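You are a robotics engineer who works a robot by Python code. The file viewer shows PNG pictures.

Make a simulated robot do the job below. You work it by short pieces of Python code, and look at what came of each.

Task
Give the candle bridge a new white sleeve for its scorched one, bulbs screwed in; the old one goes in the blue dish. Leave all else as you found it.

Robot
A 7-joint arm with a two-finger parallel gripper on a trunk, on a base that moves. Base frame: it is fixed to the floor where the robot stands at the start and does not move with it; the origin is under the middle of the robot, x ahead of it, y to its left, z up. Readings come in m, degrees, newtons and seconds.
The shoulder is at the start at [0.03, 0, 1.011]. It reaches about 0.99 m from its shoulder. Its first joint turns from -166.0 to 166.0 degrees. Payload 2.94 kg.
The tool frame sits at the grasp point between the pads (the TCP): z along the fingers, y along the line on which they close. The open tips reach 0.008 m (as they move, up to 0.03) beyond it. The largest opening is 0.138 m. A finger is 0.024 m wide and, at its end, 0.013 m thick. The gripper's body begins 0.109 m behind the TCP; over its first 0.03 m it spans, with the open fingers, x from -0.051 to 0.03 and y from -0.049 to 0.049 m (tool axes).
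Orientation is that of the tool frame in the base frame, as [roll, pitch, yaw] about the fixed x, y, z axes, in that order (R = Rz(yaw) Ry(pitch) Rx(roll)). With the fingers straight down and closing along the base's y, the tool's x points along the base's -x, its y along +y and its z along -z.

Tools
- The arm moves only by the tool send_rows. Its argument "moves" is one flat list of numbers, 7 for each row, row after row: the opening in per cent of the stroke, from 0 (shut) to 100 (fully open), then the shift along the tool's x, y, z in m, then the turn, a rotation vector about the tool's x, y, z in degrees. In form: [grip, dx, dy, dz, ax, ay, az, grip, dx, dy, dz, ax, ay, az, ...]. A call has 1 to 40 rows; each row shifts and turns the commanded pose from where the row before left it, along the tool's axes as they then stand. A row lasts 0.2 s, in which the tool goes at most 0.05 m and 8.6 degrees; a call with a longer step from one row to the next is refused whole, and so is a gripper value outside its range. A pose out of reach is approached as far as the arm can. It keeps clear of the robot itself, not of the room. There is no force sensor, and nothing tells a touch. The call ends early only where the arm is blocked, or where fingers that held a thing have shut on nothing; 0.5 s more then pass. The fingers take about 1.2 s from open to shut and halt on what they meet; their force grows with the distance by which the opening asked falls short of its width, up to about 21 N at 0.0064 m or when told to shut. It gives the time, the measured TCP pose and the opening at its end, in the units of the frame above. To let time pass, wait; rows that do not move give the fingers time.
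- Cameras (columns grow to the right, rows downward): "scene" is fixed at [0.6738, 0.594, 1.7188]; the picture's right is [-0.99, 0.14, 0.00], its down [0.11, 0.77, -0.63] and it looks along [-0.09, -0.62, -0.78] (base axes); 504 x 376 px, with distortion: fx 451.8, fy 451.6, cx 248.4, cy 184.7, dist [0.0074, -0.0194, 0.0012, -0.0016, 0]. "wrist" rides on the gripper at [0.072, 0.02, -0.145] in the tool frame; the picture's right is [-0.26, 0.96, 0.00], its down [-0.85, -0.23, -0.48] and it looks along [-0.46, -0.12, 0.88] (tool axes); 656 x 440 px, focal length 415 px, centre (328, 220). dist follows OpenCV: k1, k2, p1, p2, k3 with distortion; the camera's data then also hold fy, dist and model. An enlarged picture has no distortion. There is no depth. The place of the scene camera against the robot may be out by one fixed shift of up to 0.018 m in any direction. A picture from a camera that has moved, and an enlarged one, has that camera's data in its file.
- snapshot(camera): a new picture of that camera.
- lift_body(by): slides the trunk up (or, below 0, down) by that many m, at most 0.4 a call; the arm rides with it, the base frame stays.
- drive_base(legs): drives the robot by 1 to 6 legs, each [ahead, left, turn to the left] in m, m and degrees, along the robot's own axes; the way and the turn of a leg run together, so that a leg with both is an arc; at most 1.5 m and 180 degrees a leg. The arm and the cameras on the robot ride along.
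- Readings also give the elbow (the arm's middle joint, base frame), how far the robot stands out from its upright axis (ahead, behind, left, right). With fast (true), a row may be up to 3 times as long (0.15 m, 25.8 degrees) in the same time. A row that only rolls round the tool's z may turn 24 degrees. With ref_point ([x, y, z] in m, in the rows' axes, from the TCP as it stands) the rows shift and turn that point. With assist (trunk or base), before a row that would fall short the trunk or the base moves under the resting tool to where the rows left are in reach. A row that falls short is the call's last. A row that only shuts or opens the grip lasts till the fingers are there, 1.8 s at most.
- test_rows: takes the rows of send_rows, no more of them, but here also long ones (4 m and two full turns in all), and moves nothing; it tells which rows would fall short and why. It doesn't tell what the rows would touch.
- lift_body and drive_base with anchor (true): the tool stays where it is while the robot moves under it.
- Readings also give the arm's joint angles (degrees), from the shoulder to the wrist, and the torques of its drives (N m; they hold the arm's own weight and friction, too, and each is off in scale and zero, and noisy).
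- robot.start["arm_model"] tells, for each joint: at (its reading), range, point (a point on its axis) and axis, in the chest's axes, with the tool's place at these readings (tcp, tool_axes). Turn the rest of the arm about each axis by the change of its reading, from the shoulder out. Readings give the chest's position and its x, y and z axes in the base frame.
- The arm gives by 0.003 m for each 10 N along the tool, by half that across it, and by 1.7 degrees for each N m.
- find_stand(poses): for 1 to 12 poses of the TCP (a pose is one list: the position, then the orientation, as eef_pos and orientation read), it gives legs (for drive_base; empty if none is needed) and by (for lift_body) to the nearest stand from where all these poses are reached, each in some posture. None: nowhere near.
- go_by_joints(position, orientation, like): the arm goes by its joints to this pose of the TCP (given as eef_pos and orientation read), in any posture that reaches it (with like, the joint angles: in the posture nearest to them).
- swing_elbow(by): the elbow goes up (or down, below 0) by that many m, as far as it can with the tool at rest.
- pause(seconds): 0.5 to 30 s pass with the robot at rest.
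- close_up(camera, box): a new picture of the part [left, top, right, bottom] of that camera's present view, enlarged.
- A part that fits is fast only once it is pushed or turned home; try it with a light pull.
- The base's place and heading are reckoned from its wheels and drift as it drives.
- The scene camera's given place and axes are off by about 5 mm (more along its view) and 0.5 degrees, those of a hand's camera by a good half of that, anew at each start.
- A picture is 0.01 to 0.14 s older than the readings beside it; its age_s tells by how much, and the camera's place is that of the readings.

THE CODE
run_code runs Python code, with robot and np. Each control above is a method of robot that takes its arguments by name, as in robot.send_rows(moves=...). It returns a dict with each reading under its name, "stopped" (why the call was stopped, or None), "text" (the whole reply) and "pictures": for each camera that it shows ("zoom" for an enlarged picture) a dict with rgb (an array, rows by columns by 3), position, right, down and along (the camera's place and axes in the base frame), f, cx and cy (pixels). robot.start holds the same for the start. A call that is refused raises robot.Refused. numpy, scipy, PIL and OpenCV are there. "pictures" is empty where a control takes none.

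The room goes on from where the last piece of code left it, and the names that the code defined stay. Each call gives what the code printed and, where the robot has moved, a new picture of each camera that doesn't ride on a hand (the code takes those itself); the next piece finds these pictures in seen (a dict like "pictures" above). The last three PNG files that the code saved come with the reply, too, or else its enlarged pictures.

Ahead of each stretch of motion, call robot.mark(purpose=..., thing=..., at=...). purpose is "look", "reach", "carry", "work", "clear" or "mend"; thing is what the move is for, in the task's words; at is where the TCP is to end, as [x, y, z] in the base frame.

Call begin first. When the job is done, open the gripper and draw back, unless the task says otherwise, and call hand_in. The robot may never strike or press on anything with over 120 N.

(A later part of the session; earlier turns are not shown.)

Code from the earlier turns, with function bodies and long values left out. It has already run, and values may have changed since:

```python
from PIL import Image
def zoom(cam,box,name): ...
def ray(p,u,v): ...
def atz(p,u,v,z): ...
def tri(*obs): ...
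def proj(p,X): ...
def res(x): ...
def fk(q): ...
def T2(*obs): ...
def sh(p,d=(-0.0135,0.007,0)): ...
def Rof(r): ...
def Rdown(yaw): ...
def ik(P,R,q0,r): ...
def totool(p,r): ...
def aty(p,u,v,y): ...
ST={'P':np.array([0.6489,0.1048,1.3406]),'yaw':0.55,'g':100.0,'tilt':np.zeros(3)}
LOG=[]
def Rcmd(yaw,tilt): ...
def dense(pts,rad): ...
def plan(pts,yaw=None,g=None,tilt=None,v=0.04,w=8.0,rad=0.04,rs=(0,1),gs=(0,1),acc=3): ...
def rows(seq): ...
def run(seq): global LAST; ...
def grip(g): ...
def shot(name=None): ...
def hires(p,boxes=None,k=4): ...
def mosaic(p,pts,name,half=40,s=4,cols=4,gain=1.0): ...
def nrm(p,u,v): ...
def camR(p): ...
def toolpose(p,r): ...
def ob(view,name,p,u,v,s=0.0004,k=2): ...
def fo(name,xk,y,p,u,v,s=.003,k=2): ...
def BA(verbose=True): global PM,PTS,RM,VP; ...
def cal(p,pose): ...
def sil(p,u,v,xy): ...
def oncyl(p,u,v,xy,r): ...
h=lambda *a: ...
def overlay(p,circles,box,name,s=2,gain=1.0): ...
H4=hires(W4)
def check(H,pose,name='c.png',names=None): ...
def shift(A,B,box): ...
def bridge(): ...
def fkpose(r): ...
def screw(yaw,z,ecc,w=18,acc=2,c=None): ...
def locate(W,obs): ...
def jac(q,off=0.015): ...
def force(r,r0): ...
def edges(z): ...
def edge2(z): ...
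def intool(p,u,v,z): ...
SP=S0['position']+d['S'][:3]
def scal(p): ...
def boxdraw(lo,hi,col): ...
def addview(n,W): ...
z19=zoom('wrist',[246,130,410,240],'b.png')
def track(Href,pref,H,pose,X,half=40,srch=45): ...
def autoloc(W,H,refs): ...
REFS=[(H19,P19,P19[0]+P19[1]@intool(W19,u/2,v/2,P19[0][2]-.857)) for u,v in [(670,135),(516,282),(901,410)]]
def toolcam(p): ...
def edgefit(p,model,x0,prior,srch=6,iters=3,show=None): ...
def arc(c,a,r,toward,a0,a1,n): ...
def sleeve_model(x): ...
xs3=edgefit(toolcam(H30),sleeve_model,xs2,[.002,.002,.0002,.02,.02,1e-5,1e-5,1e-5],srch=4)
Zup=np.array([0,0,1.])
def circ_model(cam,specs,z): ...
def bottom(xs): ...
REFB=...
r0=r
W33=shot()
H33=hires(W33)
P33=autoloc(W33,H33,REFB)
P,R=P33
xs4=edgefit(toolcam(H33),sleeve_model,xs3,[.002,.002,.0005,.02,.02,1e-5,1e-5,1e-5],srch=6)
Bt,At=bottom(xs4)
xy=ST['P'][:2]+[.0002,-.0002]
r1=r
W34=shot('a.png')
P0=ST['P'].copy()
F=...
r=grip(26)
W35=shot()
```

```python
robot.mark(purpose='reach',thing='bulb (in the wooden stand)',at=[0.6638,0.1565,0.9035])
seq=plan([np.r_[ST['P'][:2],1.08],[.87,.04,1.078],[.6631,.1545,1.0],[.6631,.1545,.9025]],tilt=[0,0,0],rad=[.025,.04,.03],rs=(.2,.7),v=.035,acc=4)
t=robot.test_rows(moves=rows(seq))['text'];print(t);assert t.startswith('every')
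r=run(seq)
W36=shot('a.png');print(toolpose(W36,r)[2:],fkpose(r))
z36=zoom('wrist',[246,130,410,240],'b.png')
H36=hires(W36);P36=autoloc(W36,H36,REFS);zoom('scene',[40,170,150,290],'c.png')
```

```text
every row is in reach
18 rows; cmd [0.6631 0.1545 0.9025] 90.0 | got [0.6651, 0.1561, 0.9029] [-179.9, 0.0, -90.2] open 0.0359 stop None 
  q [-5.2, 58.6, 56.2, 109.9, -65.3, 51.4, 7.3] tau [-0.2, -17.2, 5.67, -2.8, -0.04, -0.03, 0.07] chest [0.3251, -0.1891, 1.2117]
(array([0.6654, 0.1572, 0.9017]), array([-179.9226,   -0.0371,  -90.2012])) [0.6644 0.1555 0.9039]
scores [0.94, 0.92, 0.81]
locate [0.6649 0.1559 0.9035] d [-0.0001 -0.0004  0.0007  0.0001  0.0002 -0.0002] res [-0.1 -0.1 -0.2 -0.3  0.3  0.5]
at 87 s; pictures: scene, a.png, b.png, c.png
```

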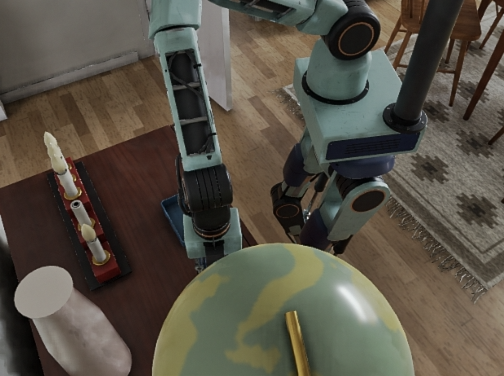

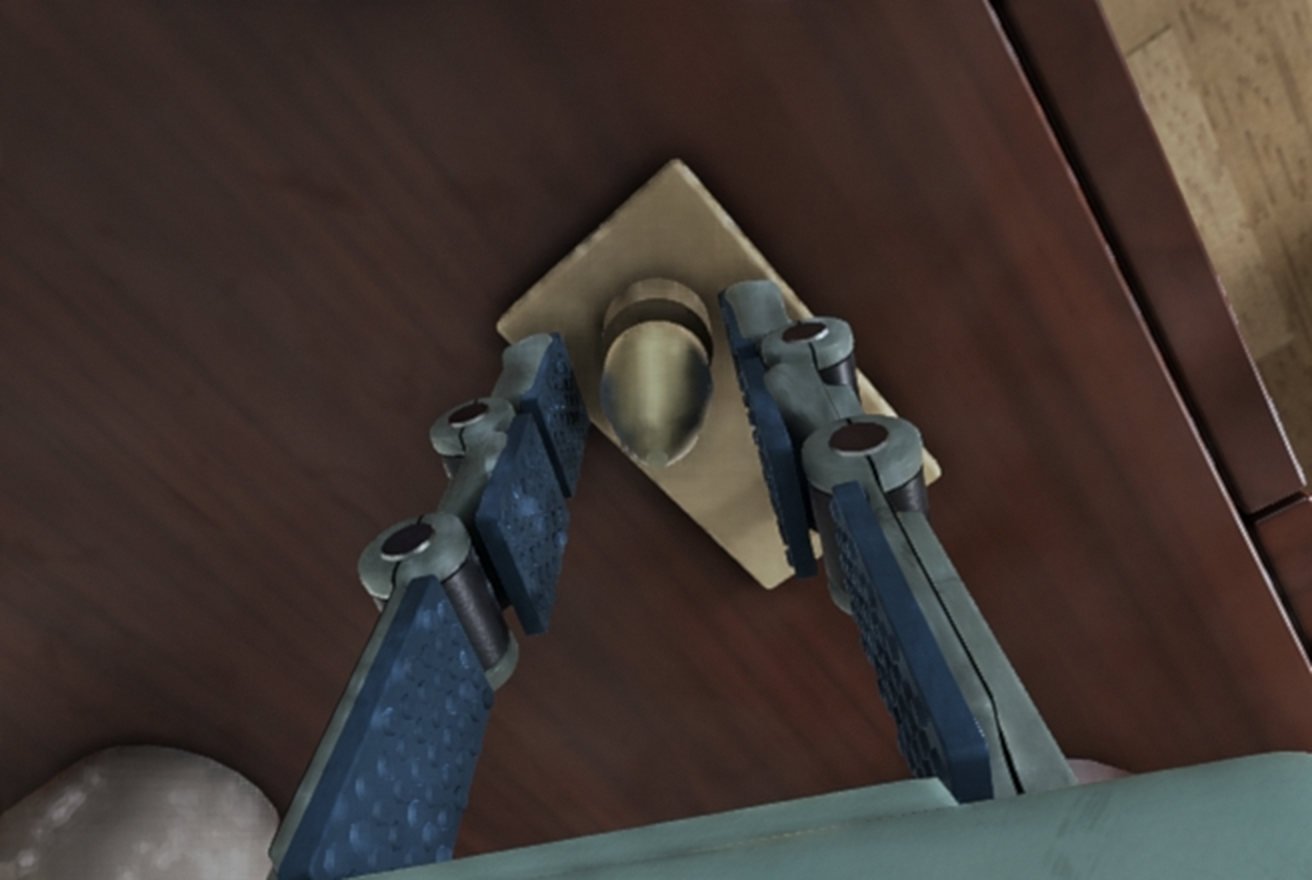

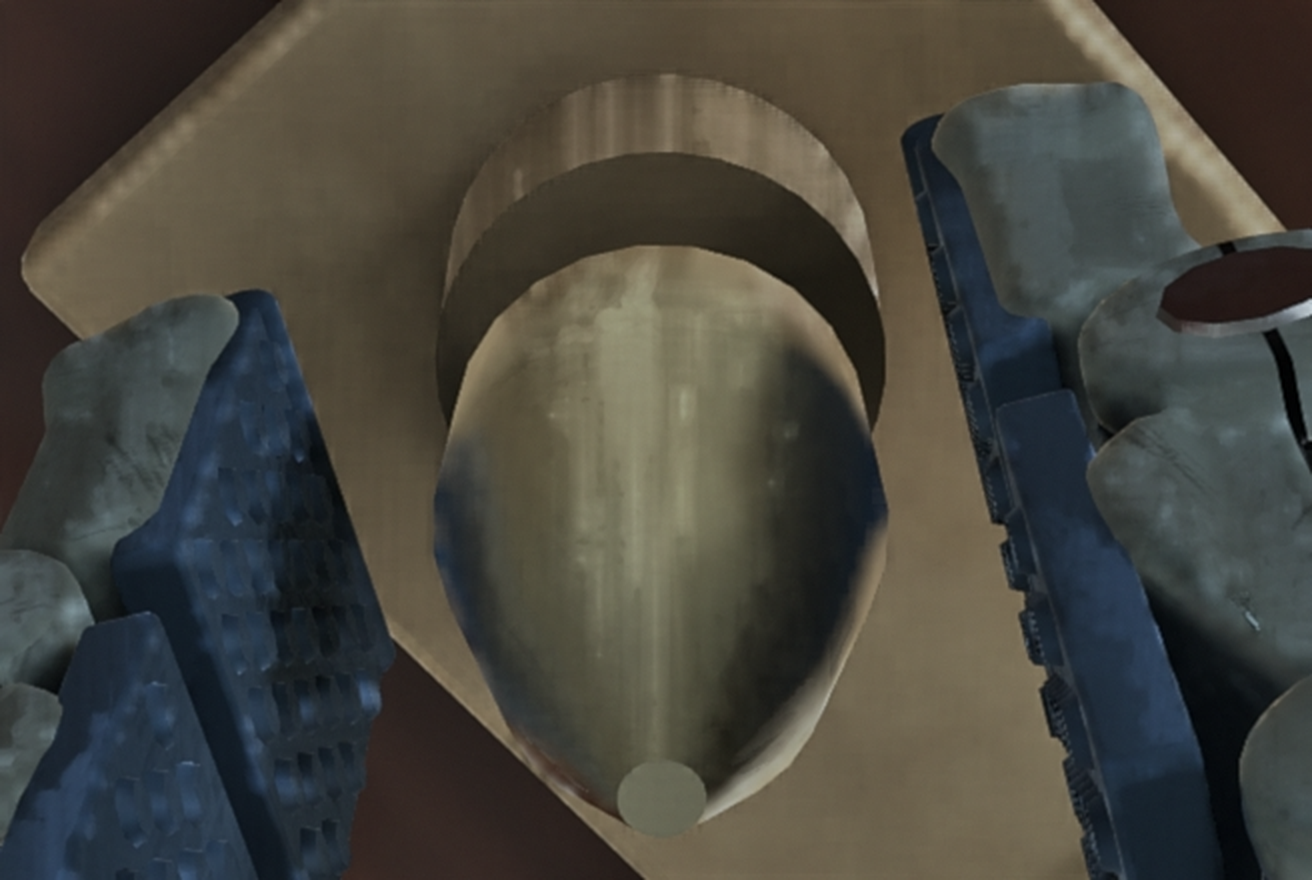

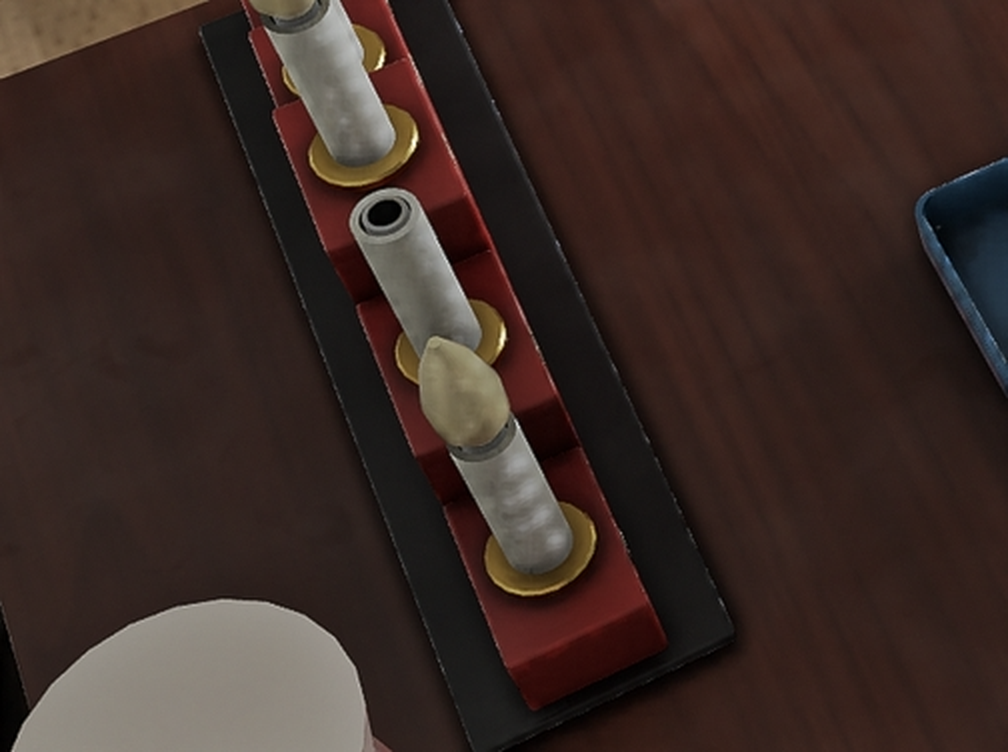

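```python
Pn=ST['P']+[-.0009,.0003,0]
r=run([dict(ST,P=Pn,g=23),dict(ST,P=Pn,g=13.5)])
z37=zoom('wrist',[246,130,410,240],'c.png')
robot.mark(purpose='carry',thing='bulb (back into its socket)',at=[0.9253,0.0164,1.032])
r=run(plan([Pn+[0,0,.018]],v=.008,acc=2))
seq=plan([np.r_[ST['P'][:2],1.0],[.86,.045,1.09],[.9245,.0157,1.09],[.9245,.0157,1.064]],yaw=120,rad=[.03,.04,.013],rs=(.3,.85),v=.035,acc=4)
t=robot.test_rows(moves=rows(seq))['text'];print(t);assert t.startswith('every') and .021<r['opening']<.025
r=run(seq)
W38=shot();print(toolpose(W38,r)[2:],fkpose(r));H38=hires(W38)
z38=zoom('wrist',[246,130,410,240],'b.png');zs38=zoom('scene',[30,160,114,223],'a.png')
```

```text
2 rows; cmd [0.6622 0.1548 0.9025] 90.0 | got [0.6642, 0.1557, 0.9034] [-179.9, 0.0, -90.2] open 0.0229 stop None 
  q [-5.3, 58.6, 56.2, 110.0, -65.4, 51.4, 7.6] tau [-0.38, -16.52, 5.35, -2.99, 0.02, 0.05, 0.02] chest [0.325, -0.1891, 1.2117]
5 rows; cmd [0.6622 0.1548 0.9205] 90.0 | got [0.6633, 0.1556, 0.9232] [-179.9, 0.0, -90.2] open 0.0229 stop None 
  q [-4.3, 56.6, 57.9, 110.3, -63.1, 52.7, 6.3] tau [-0.01, -15.99, 5.58, -3.57, 0.11, 0.11, -0.04] chest [0.325, -0.1891, 1.2117]
every row is in reach
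16 rows; cmd [0.9245 0.0157 1.064 ] 120.0 | got [0.9266, 0.0157, 1.0652] [180.0, -0.2, -60.4] open 0.0229 stop None 
  q [14.3, 62.8, 70.5, 71.0, -57.9, 82.4, -69.3] tau [-0.4, -20.61, 6.21, -4.17, 0.03, 0.03, 0.05] chest [0.325, -0.1891, 1.2112]
(array([0.9258, 0.0165, 1.0646]), array([-179.9398,   -0.1339,  -60.4133])) [0.9248 0.0151 1.0655]
at 94 s; pictures: scene, c.png, b.png, a.png
```

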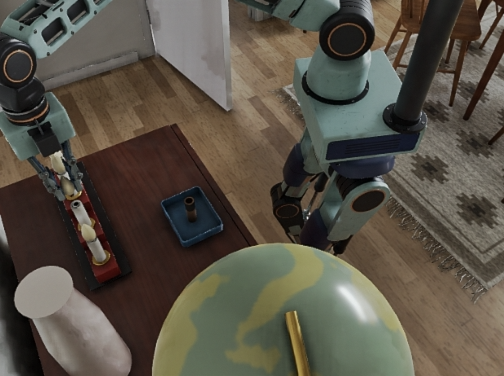

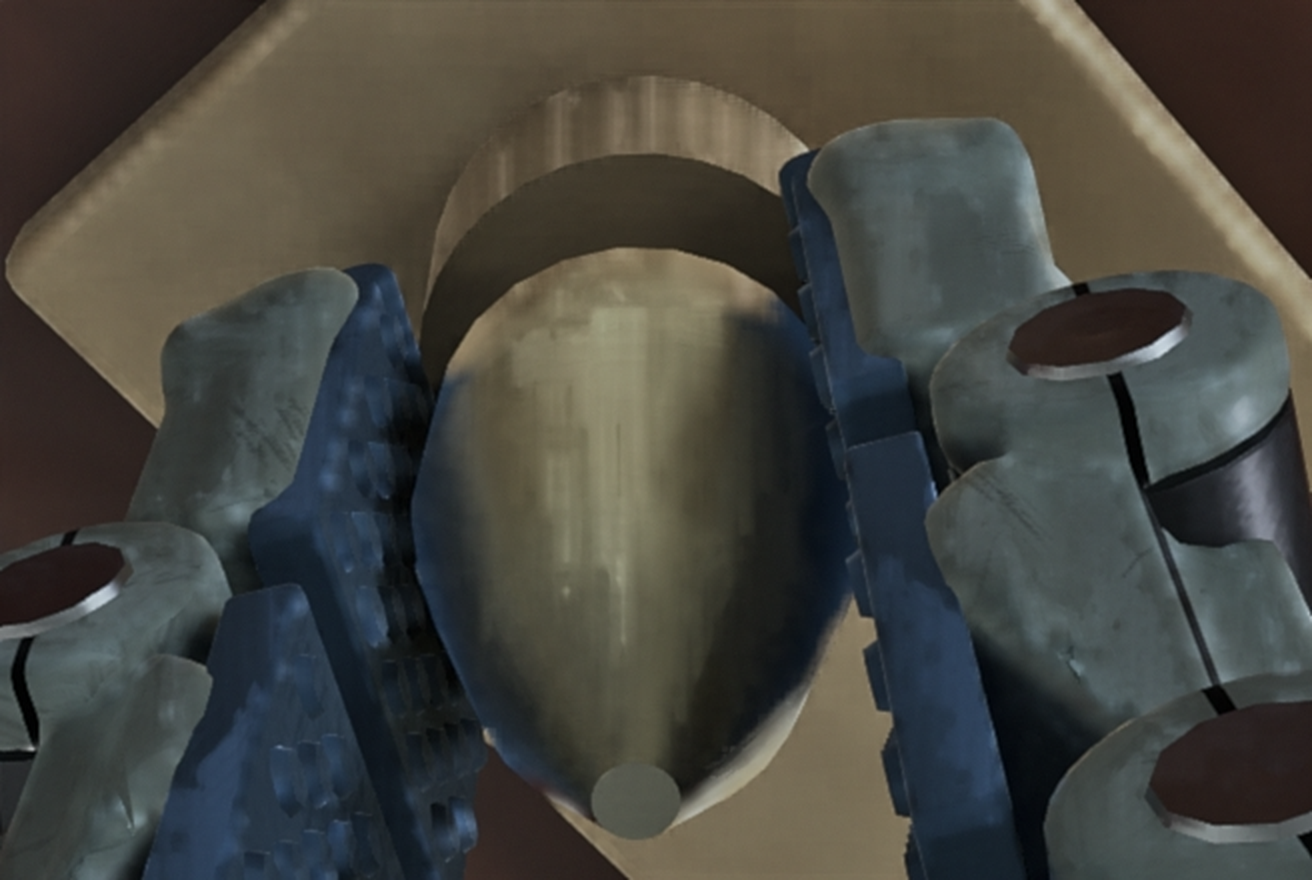

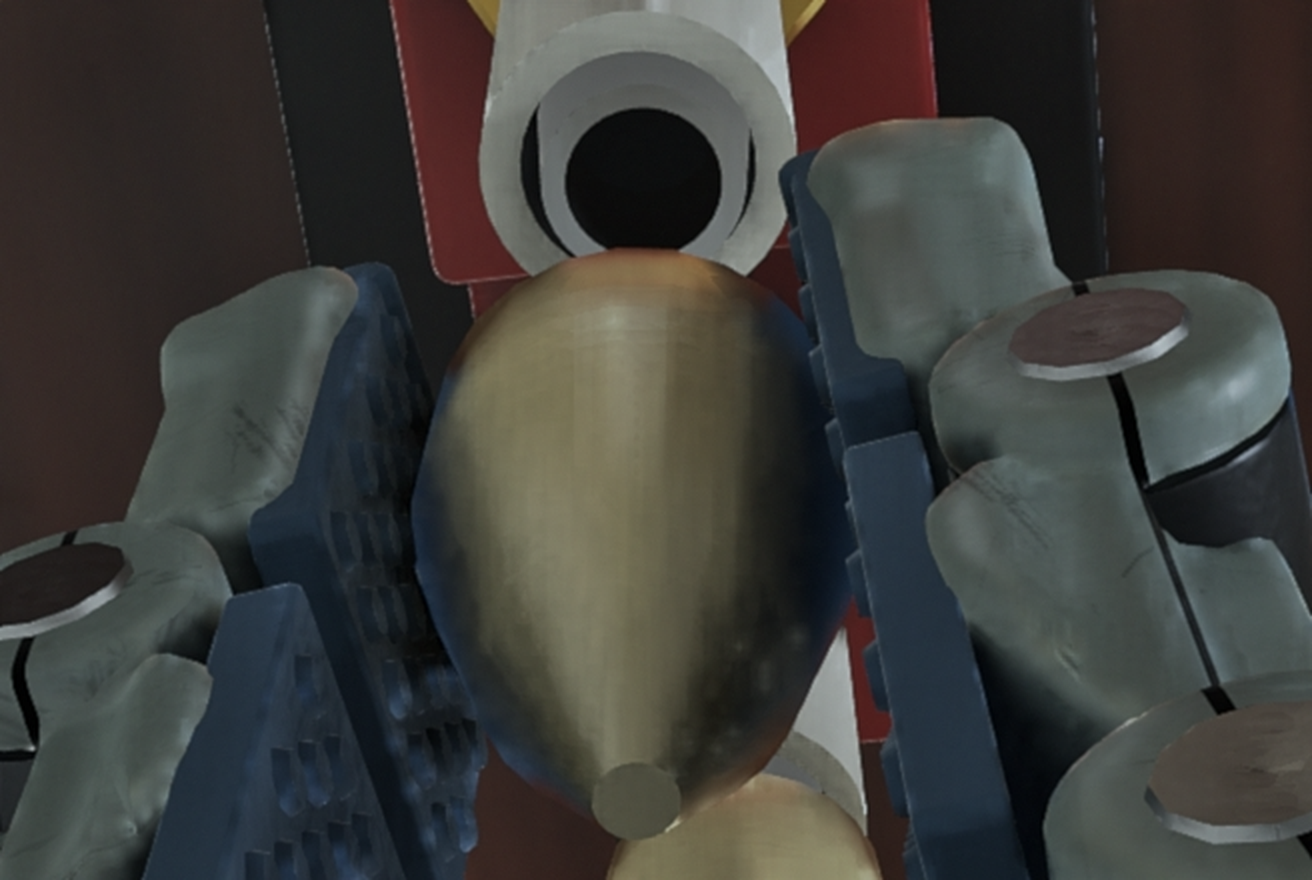

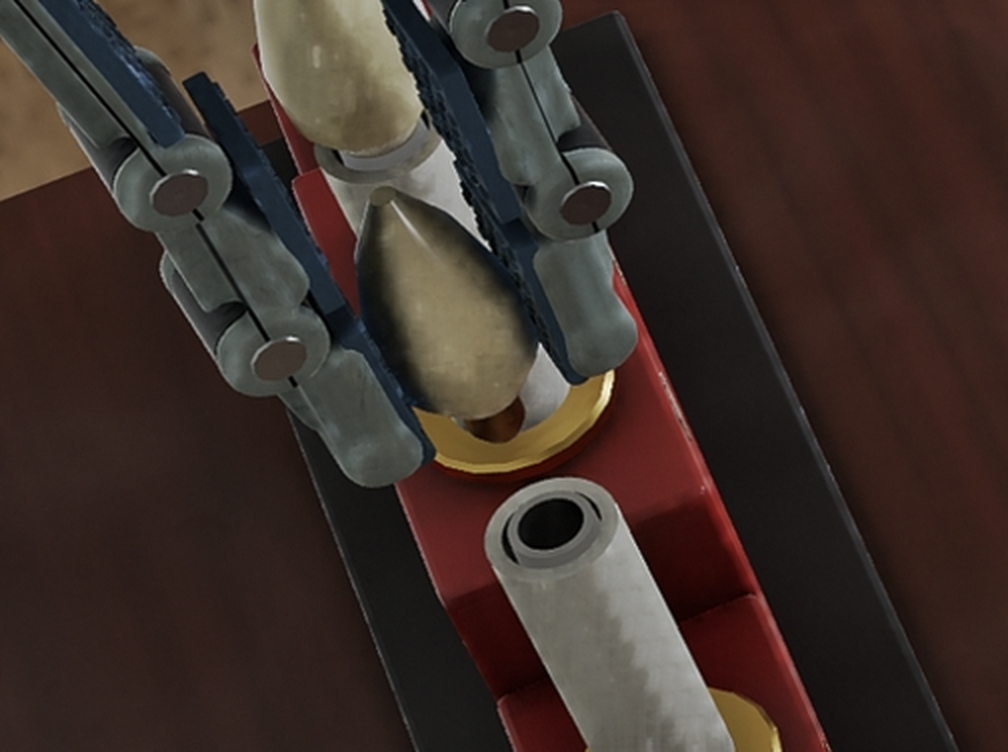

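```python
pose=toolpose(W38,W38['r'])[:2];p=cal(z38,pose)
x=edgefit(p,circ_model(p,[(.00525,0,-135,135,40)],PTS['sock'][2]),atz(p,643.5/2,182/2,PTS['sock'][2])[:2],[.003,.003],srch=3)
uv=proj(p,np.r_[x,PTS['sock'][2]])
P38=locate(W38,[('sock',z38,*uv,.0003)])
tipT=intool(z38,636/2,801/2,-.0165);print(tipT,intool(z19,633/2,797/2,-.0169))
P,R=P38;BT=np.r_[tipT[:2],.042];print('offset',PTS['sock']-(P+R@BT))
ps=scal(zs38);o=proj(ps,PTS['sock'])*2-[551,523];print('scene err',o,'tip',proj(ps,P+R@tipT)*2-o)
for zb in (.038,.040,.042,.044,.046):
    c=P+R@np.r_[tipT[:2],zb];A,_=arc(c,Zup,.0046,SP,-90,90,31);q=proj(ps,A)*2-o;print(zb,proj(ps,c)*2-o,q[q[:,1].argmax()])
Image.fromarray(H38['rgb']).resize((1312,880),Image.LANCZOS).save('a.png')
Image.fromarray(zs38['rgb'][170:300,190:330]).resize((1120,1040),Image.BICUBIC).save('b.png')
bk=check(H38,P38,names=['sock','tip1','tip3','matC'])
```

```text
fit [0.9256 0.0172] med 0.15792231608178076
locate [0.9259 0.0153 1.0649] d [ 0.0002 -0.0004 -0.0002 -0.0001 -0.      0.    ] res [-0.  -0.1]
[-0.0002  0.0001 -0.0165] [ 0.0002  0.0001 -0.0169]
offset [-0.0005  0.001  -0.027 ]
scene err [-0.1994  1.2221] tip [380.6396 185.3567]
0.038 [490.4462 403.2215] [484.8232 426.0784]
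0.04 [494.2701 410.8084] [488.6701 433.6491]
0.042 [498.0801 418.3678] [492.503  441.1924]
0.044 [501.8765 425.9001] [496.3221 448.7084]
0.046 [505.6592 433.4053] [500.1274 456.1973]
[(0, 'sock'), (1, 'tip1'), (2, 'tip3'), (3, 'matC')]
at 94 s; pictures: a.png, b.png, c.png
```

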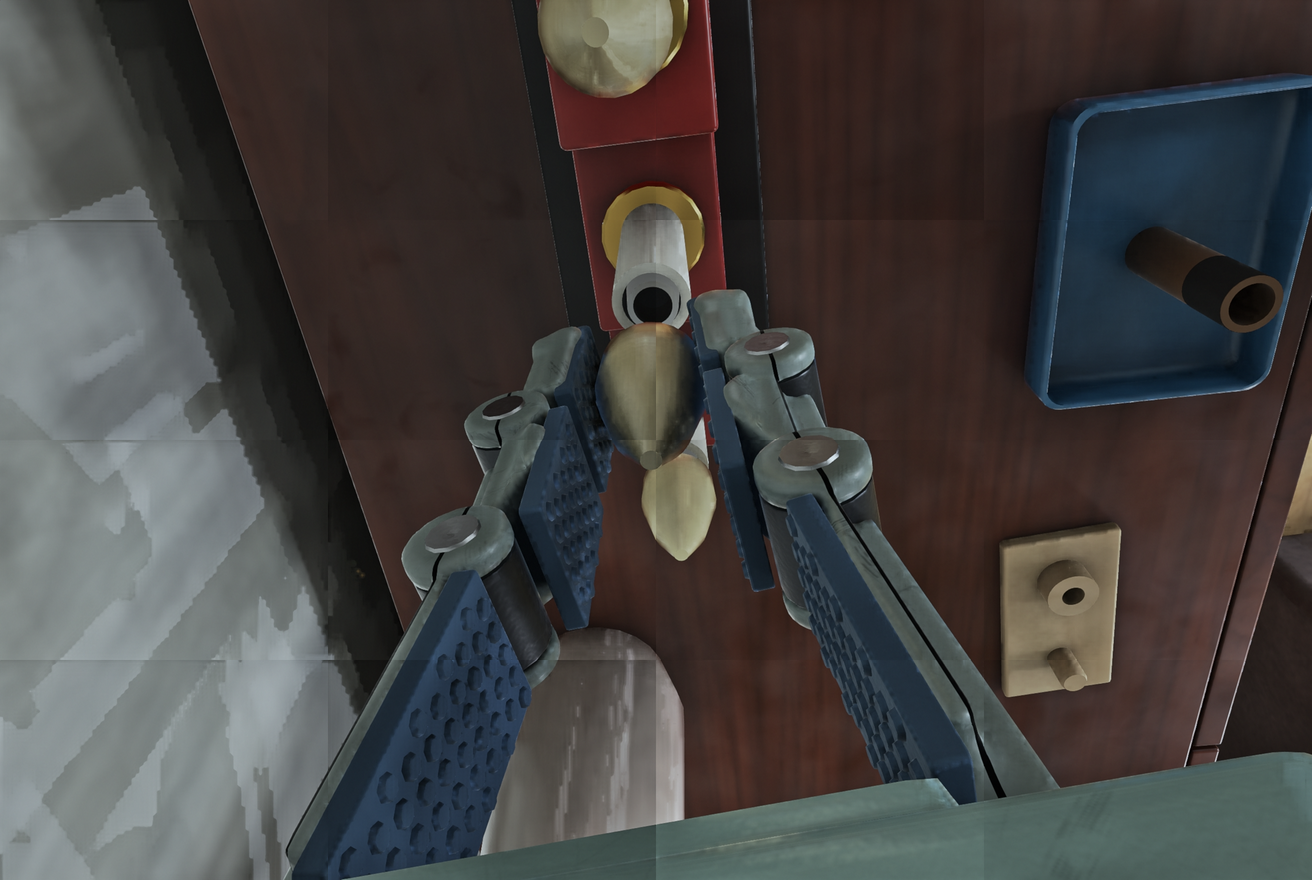

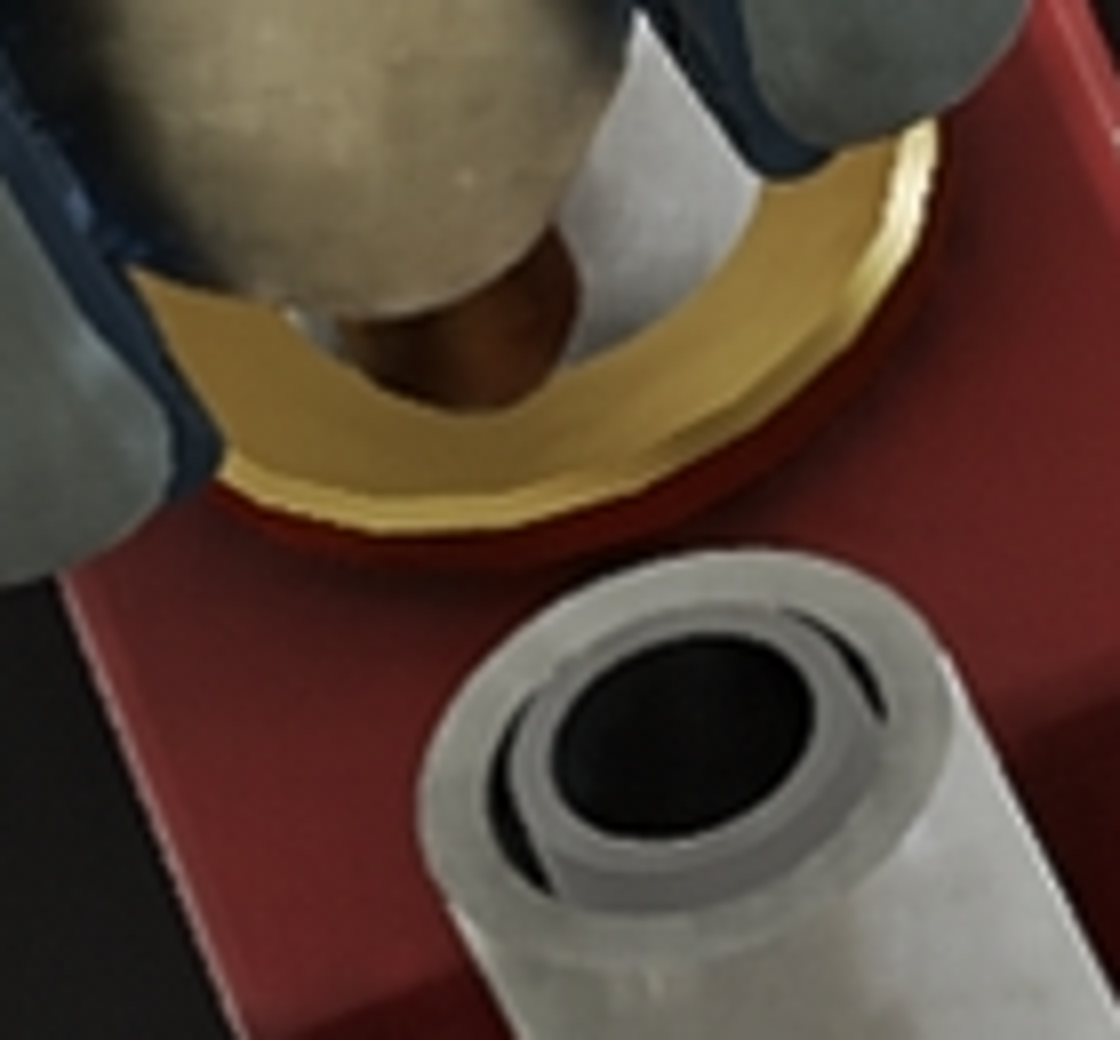

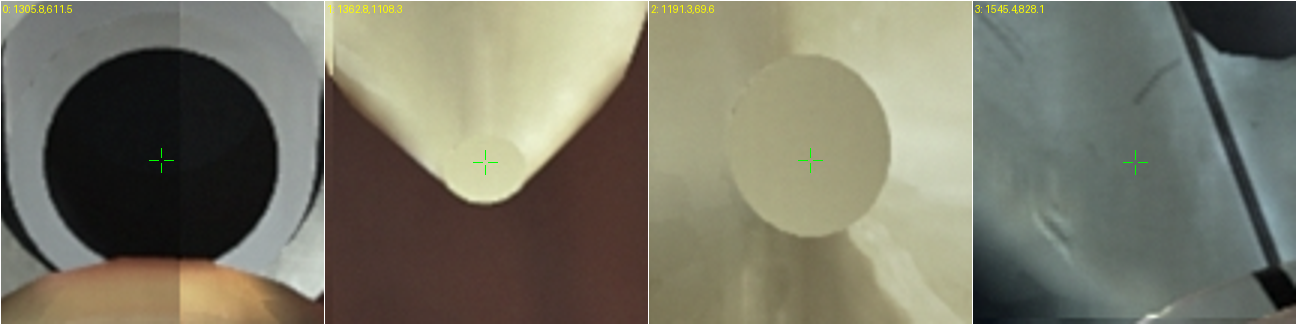

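```python
P38=locate(W38,[('sock',z38,*uv,.0003),('tip1',H38,*bk(1,485,170),.0005),('tip3',H38,*bk(2,809,145),.0006)])
pw=cal(W38,P38)
REFC=[(H38,P38,atz(cal(H38,P38),*bk(1,485,170),PTS['tip1'][2])),(H38,P38,atz(pw,563/2,149/2,.951)),(H38,P38,atz(pw,717/2,130/2,.951)),(H38,P38,atz(pw,653/2,272/2,.9945)),(H38,P38,atz(pw,1073/2,596/2,.871)),(H38,P38,atz(pw,622/2,195/2,.924))]
xy=ST['P'][:2]+[-.0001,.0001]
r=run(plan([np.r_[xy,1.0415]],v=.007,acc=2));r0=r
W39=shot();H39=hires(W39);P39=autoloc(W39,H39,REFC);P,R=P39;BT[2]=.0435;print('offset',PTS['sock']-(P+R@BT))
z39=zoom('wrist',[246,130,410,240],'b.png');zs39=zoom('scene',[30,160,114,223],'a.png')
p=cal(z39,P39);x=edgefit(p,circ_model(p,[(.00525,0,-50,50,30)],PTS['sock'][2]),PTS['sock'][:2],[.003,.003],srch=4)
```

```text
locate [0.9258 0.0157 1.064 ] d [ 0.0001 -0.0001 -0.0011 -0.0005 -0.0002  0.0003] res [-0.1 -0.2  0.2 -0.5 -0.1  0.4]
6 rows; cmd [0.9244 0.0158 1.0415] 120.0 | got [0.9252, 0.0159, 1.0416] [180.0, -0.2, -60.4] open 0.0229 stop None 
  q [14.4, 64.0, 69.1, 72.3, -58.6, 80.0, -68.7] tau [-0.95, -20.46, 6.07, -4.34, 0.1, 0.14, 0.0] chest [0.325, -0.1891, 1.2112]
scores [0.86, 0.85, 0.96, 0.83, 0.98, 0.96]
locate [0.9257 0.0152 1.0422] d [ 0.0003 -0.0002  0.0001 -0.0002 -0.001  -0.0001] res [ 0.5  0.4 -0.8  0.3  0.8  0.4 -0.  -0.6 -0.5 -0.3 -0.2 -0.3]
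offset [-0.0003  0.0012 -0.0028]
fit [0.9253 0.0165] med 0.11269406394677617
at 95 s; pictures: scene, b.png, a.png
```

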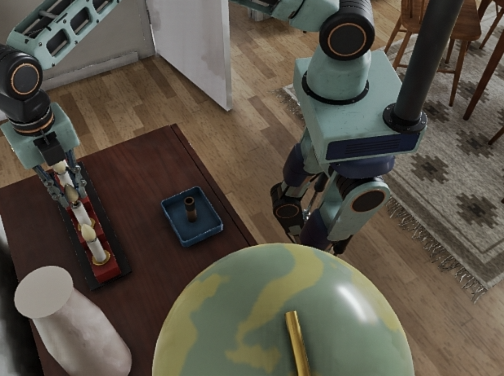

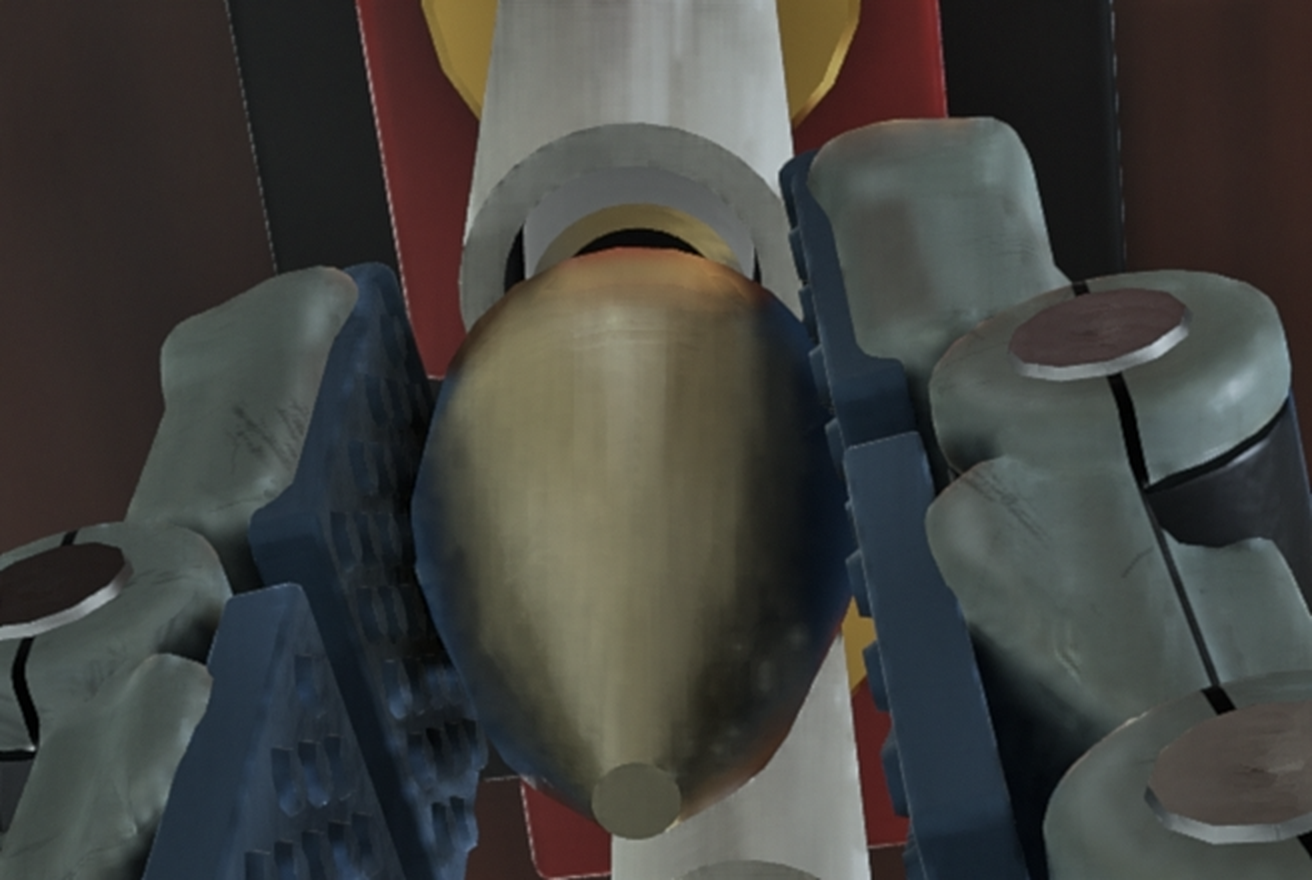

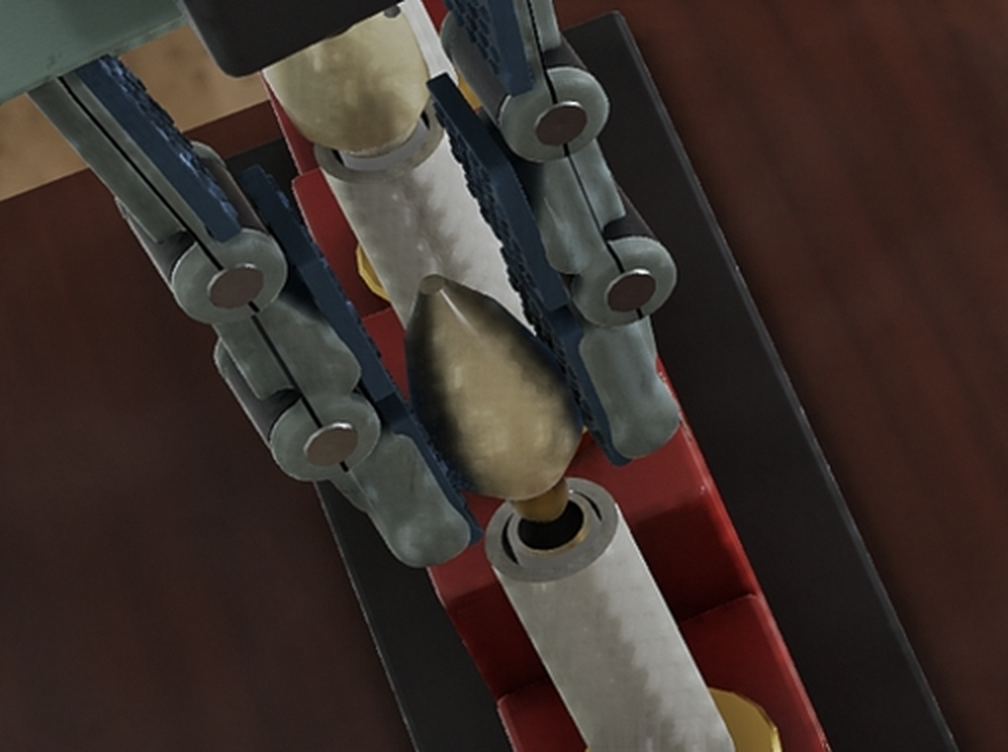

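```python
P0=ST['P'].copy()
r=run([dict(ST,P=P0+[-.0002,.0010,-.0008]),dict(ST,P=P0+[-.0002,.0010,-.0018]),dict(ST,P=P0+[-.0002,.0010,-.0035]),dict(ST,P=P0+[-.0002,.0010,-.0055])]);F=force(r,r0)[0];print(F)
if F[2]<2.5:
    r=run([dict(ST,P=ST['P']+[0,0,-.003])]);F=force(r,r0)[0];print(F)
W40=shot();H40=hires(W40);P40=autoloc(W40,H40,REFC);P,R=P40;print('offset',PTS['sock']-(P+R@BT))
z40=zoom('wrist',[246,130,410,240],'b.png');zs40=zoom('scene',[30,160,114,223],'a.png')
```

```text
4 rows; cmd [0.9242 0.0168 1.036 ] 120.0 | got [0.9245, 0.0176, 1.0379] [180.0, -0.2, -60.4] open 0.0229 stop None 
  q [14.2, 64.3, 68.8, 72.6, -58.8, 79.6, -68.4] tau [0.03, -20.55, 5.92, -3.99, -0.07, -0.03, 0.04] chest [0.3251, -0.1891, 1.2112]
[-0.8  0.1  0.7]
1 rows; cmd [0.9242 0.0168 1.033 ] 120.0 | got [0.924, 0.0164, 1.0336] [-179.9, -0.2, -60.4] open 0.0229 stop None 
  q [14.3, 64.5, 68.6, 72.9, -58.9, 79.1, -68.3] tau [-0.61, -20.9, 6.0, -4.01, 0.01, 0.07, 0.04] chest [0.3251, -0.189, 1.2112]
[-0.3  0.1  0. ]
scores [0.76, 0.79, 0.96, 0.31, 0.98, 0.97]
locate [0.9251 0.0158 1.034 ] d [ 0.0005 -0.0004  0.     -0.0008 -0.0008  0.    ] res [-0.1  0.3 -0.7  0.3  0.6  0.1 -0.2 -0.5  0.2 -0.6]
offset [0.0003 0.0005 0.0054]
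at 97 s; pictures: scene, b.png, a.png
```

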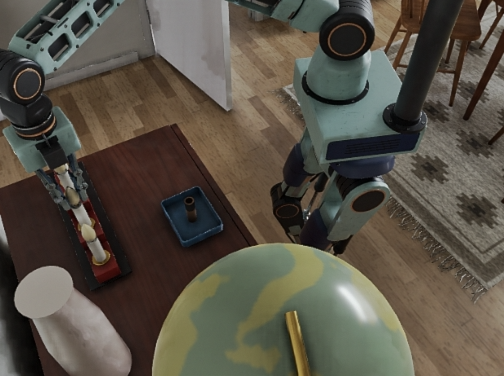

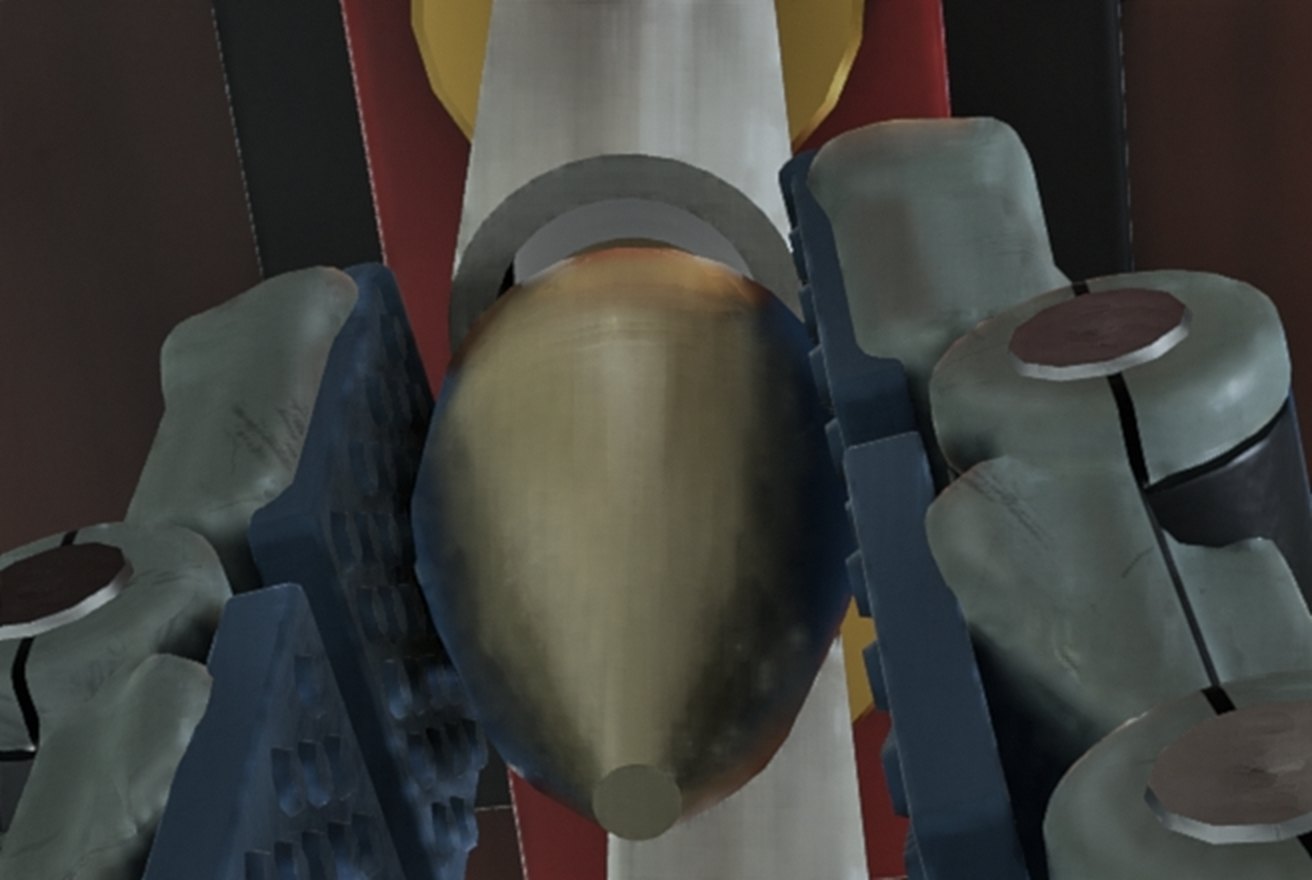

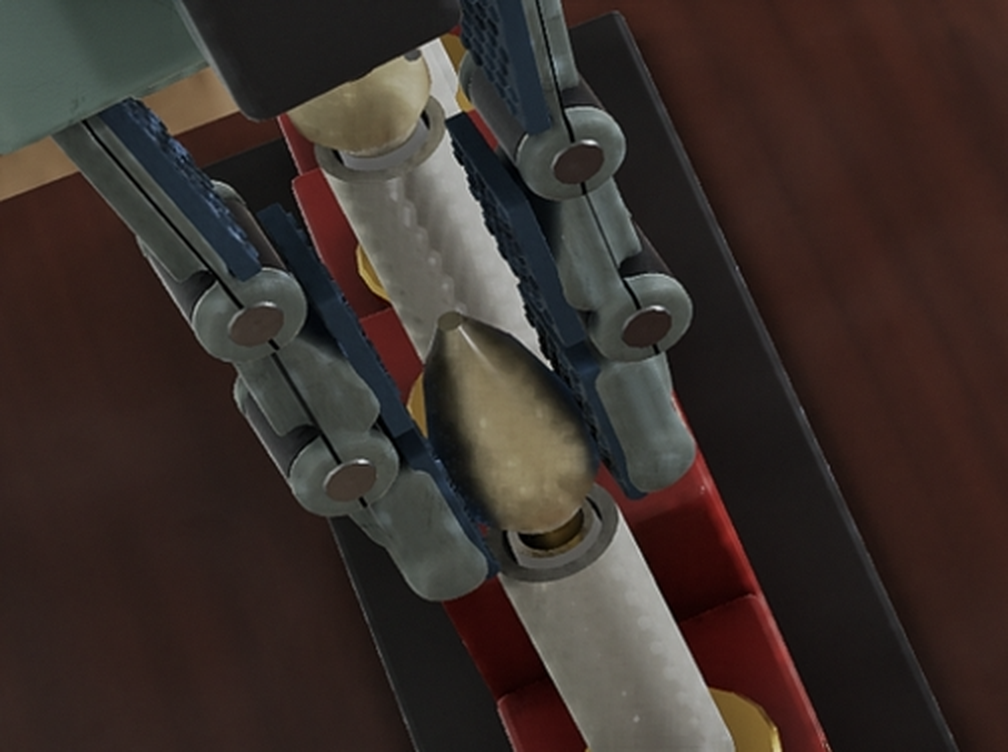

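```python
robot.mark(purpose='work',thing='bulb (screw in)',at=[0.9253,0.0164,1.030])
r0=LAST
r=run([dict(ST,P=ST['P']+[.0001,.0002,-.0015]),dict(ST,P=ST['P']+[.0001,.0002,-.003])]);F=force(r,r0)[0];print(F)
W41=shot();H41=hires(W41);P41=autoloc(W41,H41,REFC);P,R=P41;print('offset',PTS['sock']-(P+R@BT),'tip',P+R@tipT)
z41=zoom('wrist',[246,130,410,240],'b.png');zs41=zoom('scene',[30,160,114,223],'a.png')
```

```text
2 rows; cmd [0.9243 0.017  1.03  ] 120.0 | got [0.9252, 0.0164, 1.0326] [-179.9, -0.2, -60.5] open 0.0229 stop None 
  q [14.2, 64.6, 68.4, 72.8, -59.0, 79.1, -68.3] tau [-0.51, -19.46, 5.65, -2.94, 0.25, -0.1, 0.02] chest [0.3248, -0.1894, 1.2112]
[ 0.3 -0.9  2.9]
scores [0.75, 0.78, 0.92, 0.44, 0.98, 0.97]
locate [0.9255 0.016  1.0329] d [ 0.0001 -0.0002  0.     -0.0004 -0.0003  0.0004] res [-0.   0.  -0.8  0.6  0.5 -0.2 -0.  -0.3  0.4 -0.3]
offset [-0.0001  0.0004  0.0065] tip [0.9252 0.0162 1.0494]
at 97 s; pictures: scene, b.png, a.png
```

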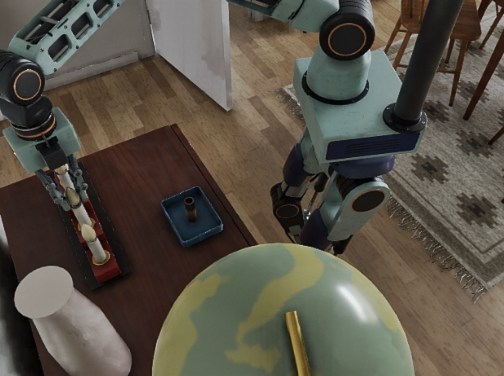

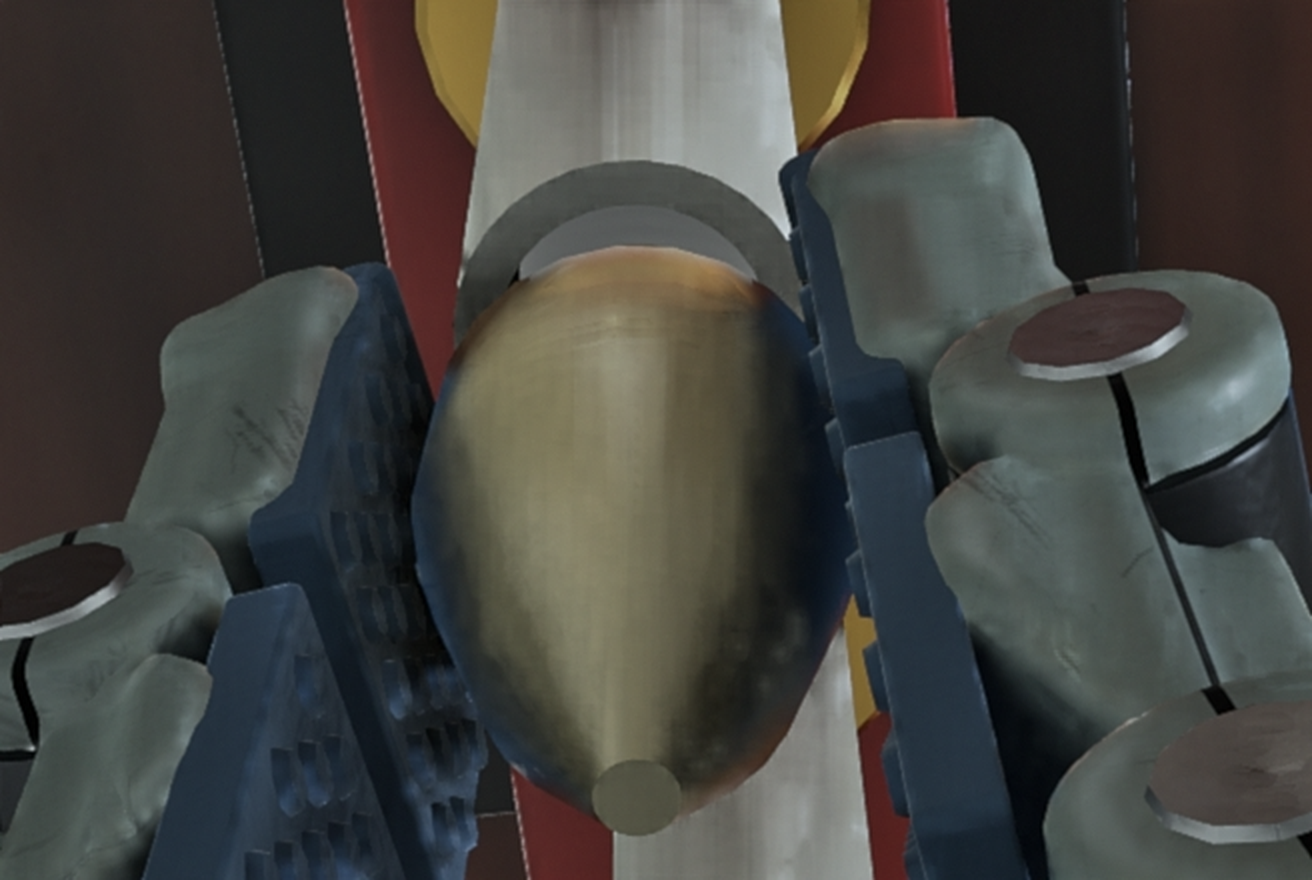

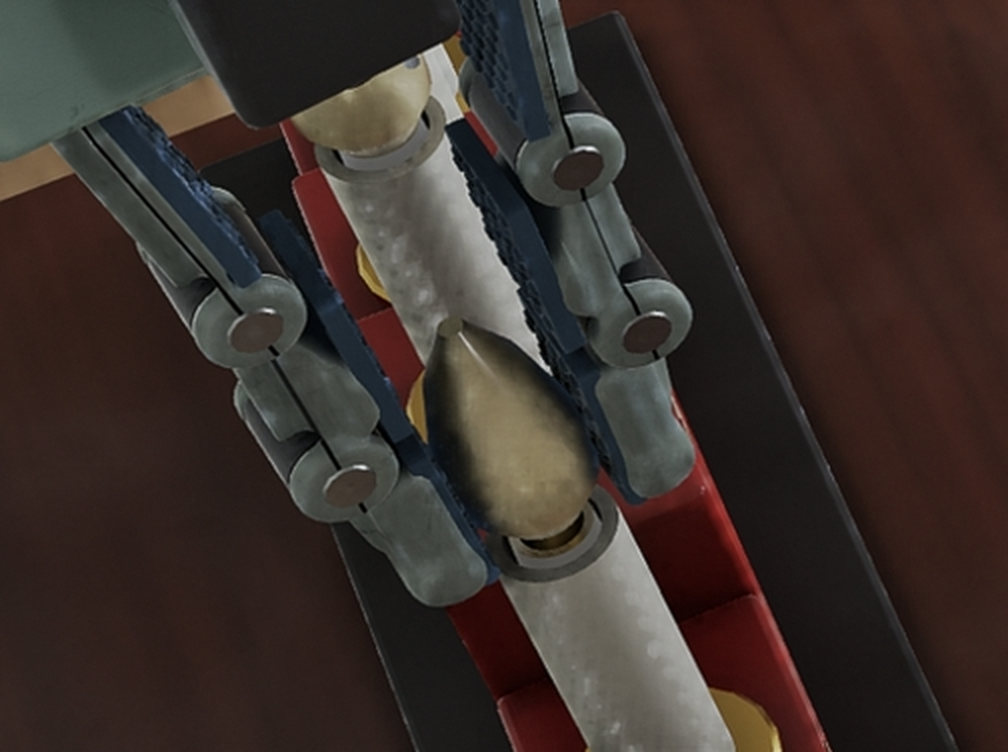

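```python
seq=plan([[.9242,.0156,1.0292]],yaw=-138,w=18,acc=3)
t=robot.test_rows(moves=rows(seq))['text'];print(t);assert t.startswith('every')
r=run(seq)
REFD=[(H4,VP['4'],PTS[n]) for n in ('tip1','tip3','hole','matA')]
W42=shot();H42=hires(W42);P42=autoloc(W42,H42,REFD)
z42=zoom('wrist',[246,130,410,240],'b.png');bridge()
def tipz(H,pose,zguess):
    t=track(H4,VP['4'],H,pose,PTS['tip2']);o,dv=ray(cal(H,pose),*t[0]);xy=PTS['tip2'][:2]
    k=((xy-o[:2])@dv[:2])/(dv[:2]@dv[:2]);return round(t[1],2),o+k*dv-PTS['tip2']
print(tipz(H42,P42,0));bk=check(H42,P42,names=['tip2','tip1','tip3','hole'])
```

```text
every row is in reach
18 rows; cmd [0.9242 0.0156 1.0292] -138.0 | got [0.926, 0.0167, 1.0319] [-180.0, -0.4, 41.7] open 0.0231 stop None 
  q [-6.6, 46.9, 21.4, 73.2, -17.4, 62.7, 168.6] tau [-1.43, -19.22, 1.65, -5.28, 0.52, 0.35, 0.01] chest [0.3243, -0.1868, 1.209]
scores [0.95, 0.97, 0.97, 0.98]
locate [0.9255 0.0168 1.0311] d [ 0.0003 -0.0004  0.0001 -0.0012 -0.0008  0.0017] res [-0.4 -0.5  0.1  0.2  1.4  0.2 -0.5  0.2]
bulb1 x; ring1 x; corner x; vase x; dish x; (px, 0.65 mm each)
(0.85, array([-0.0001,  0.0001,  0.0033]))
[(0, 'tip2'), (1, 'tip1'), (2, 'tip3'), (3, 'hole')]
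at 101 s; pictures: scene, b.png, c.png
```

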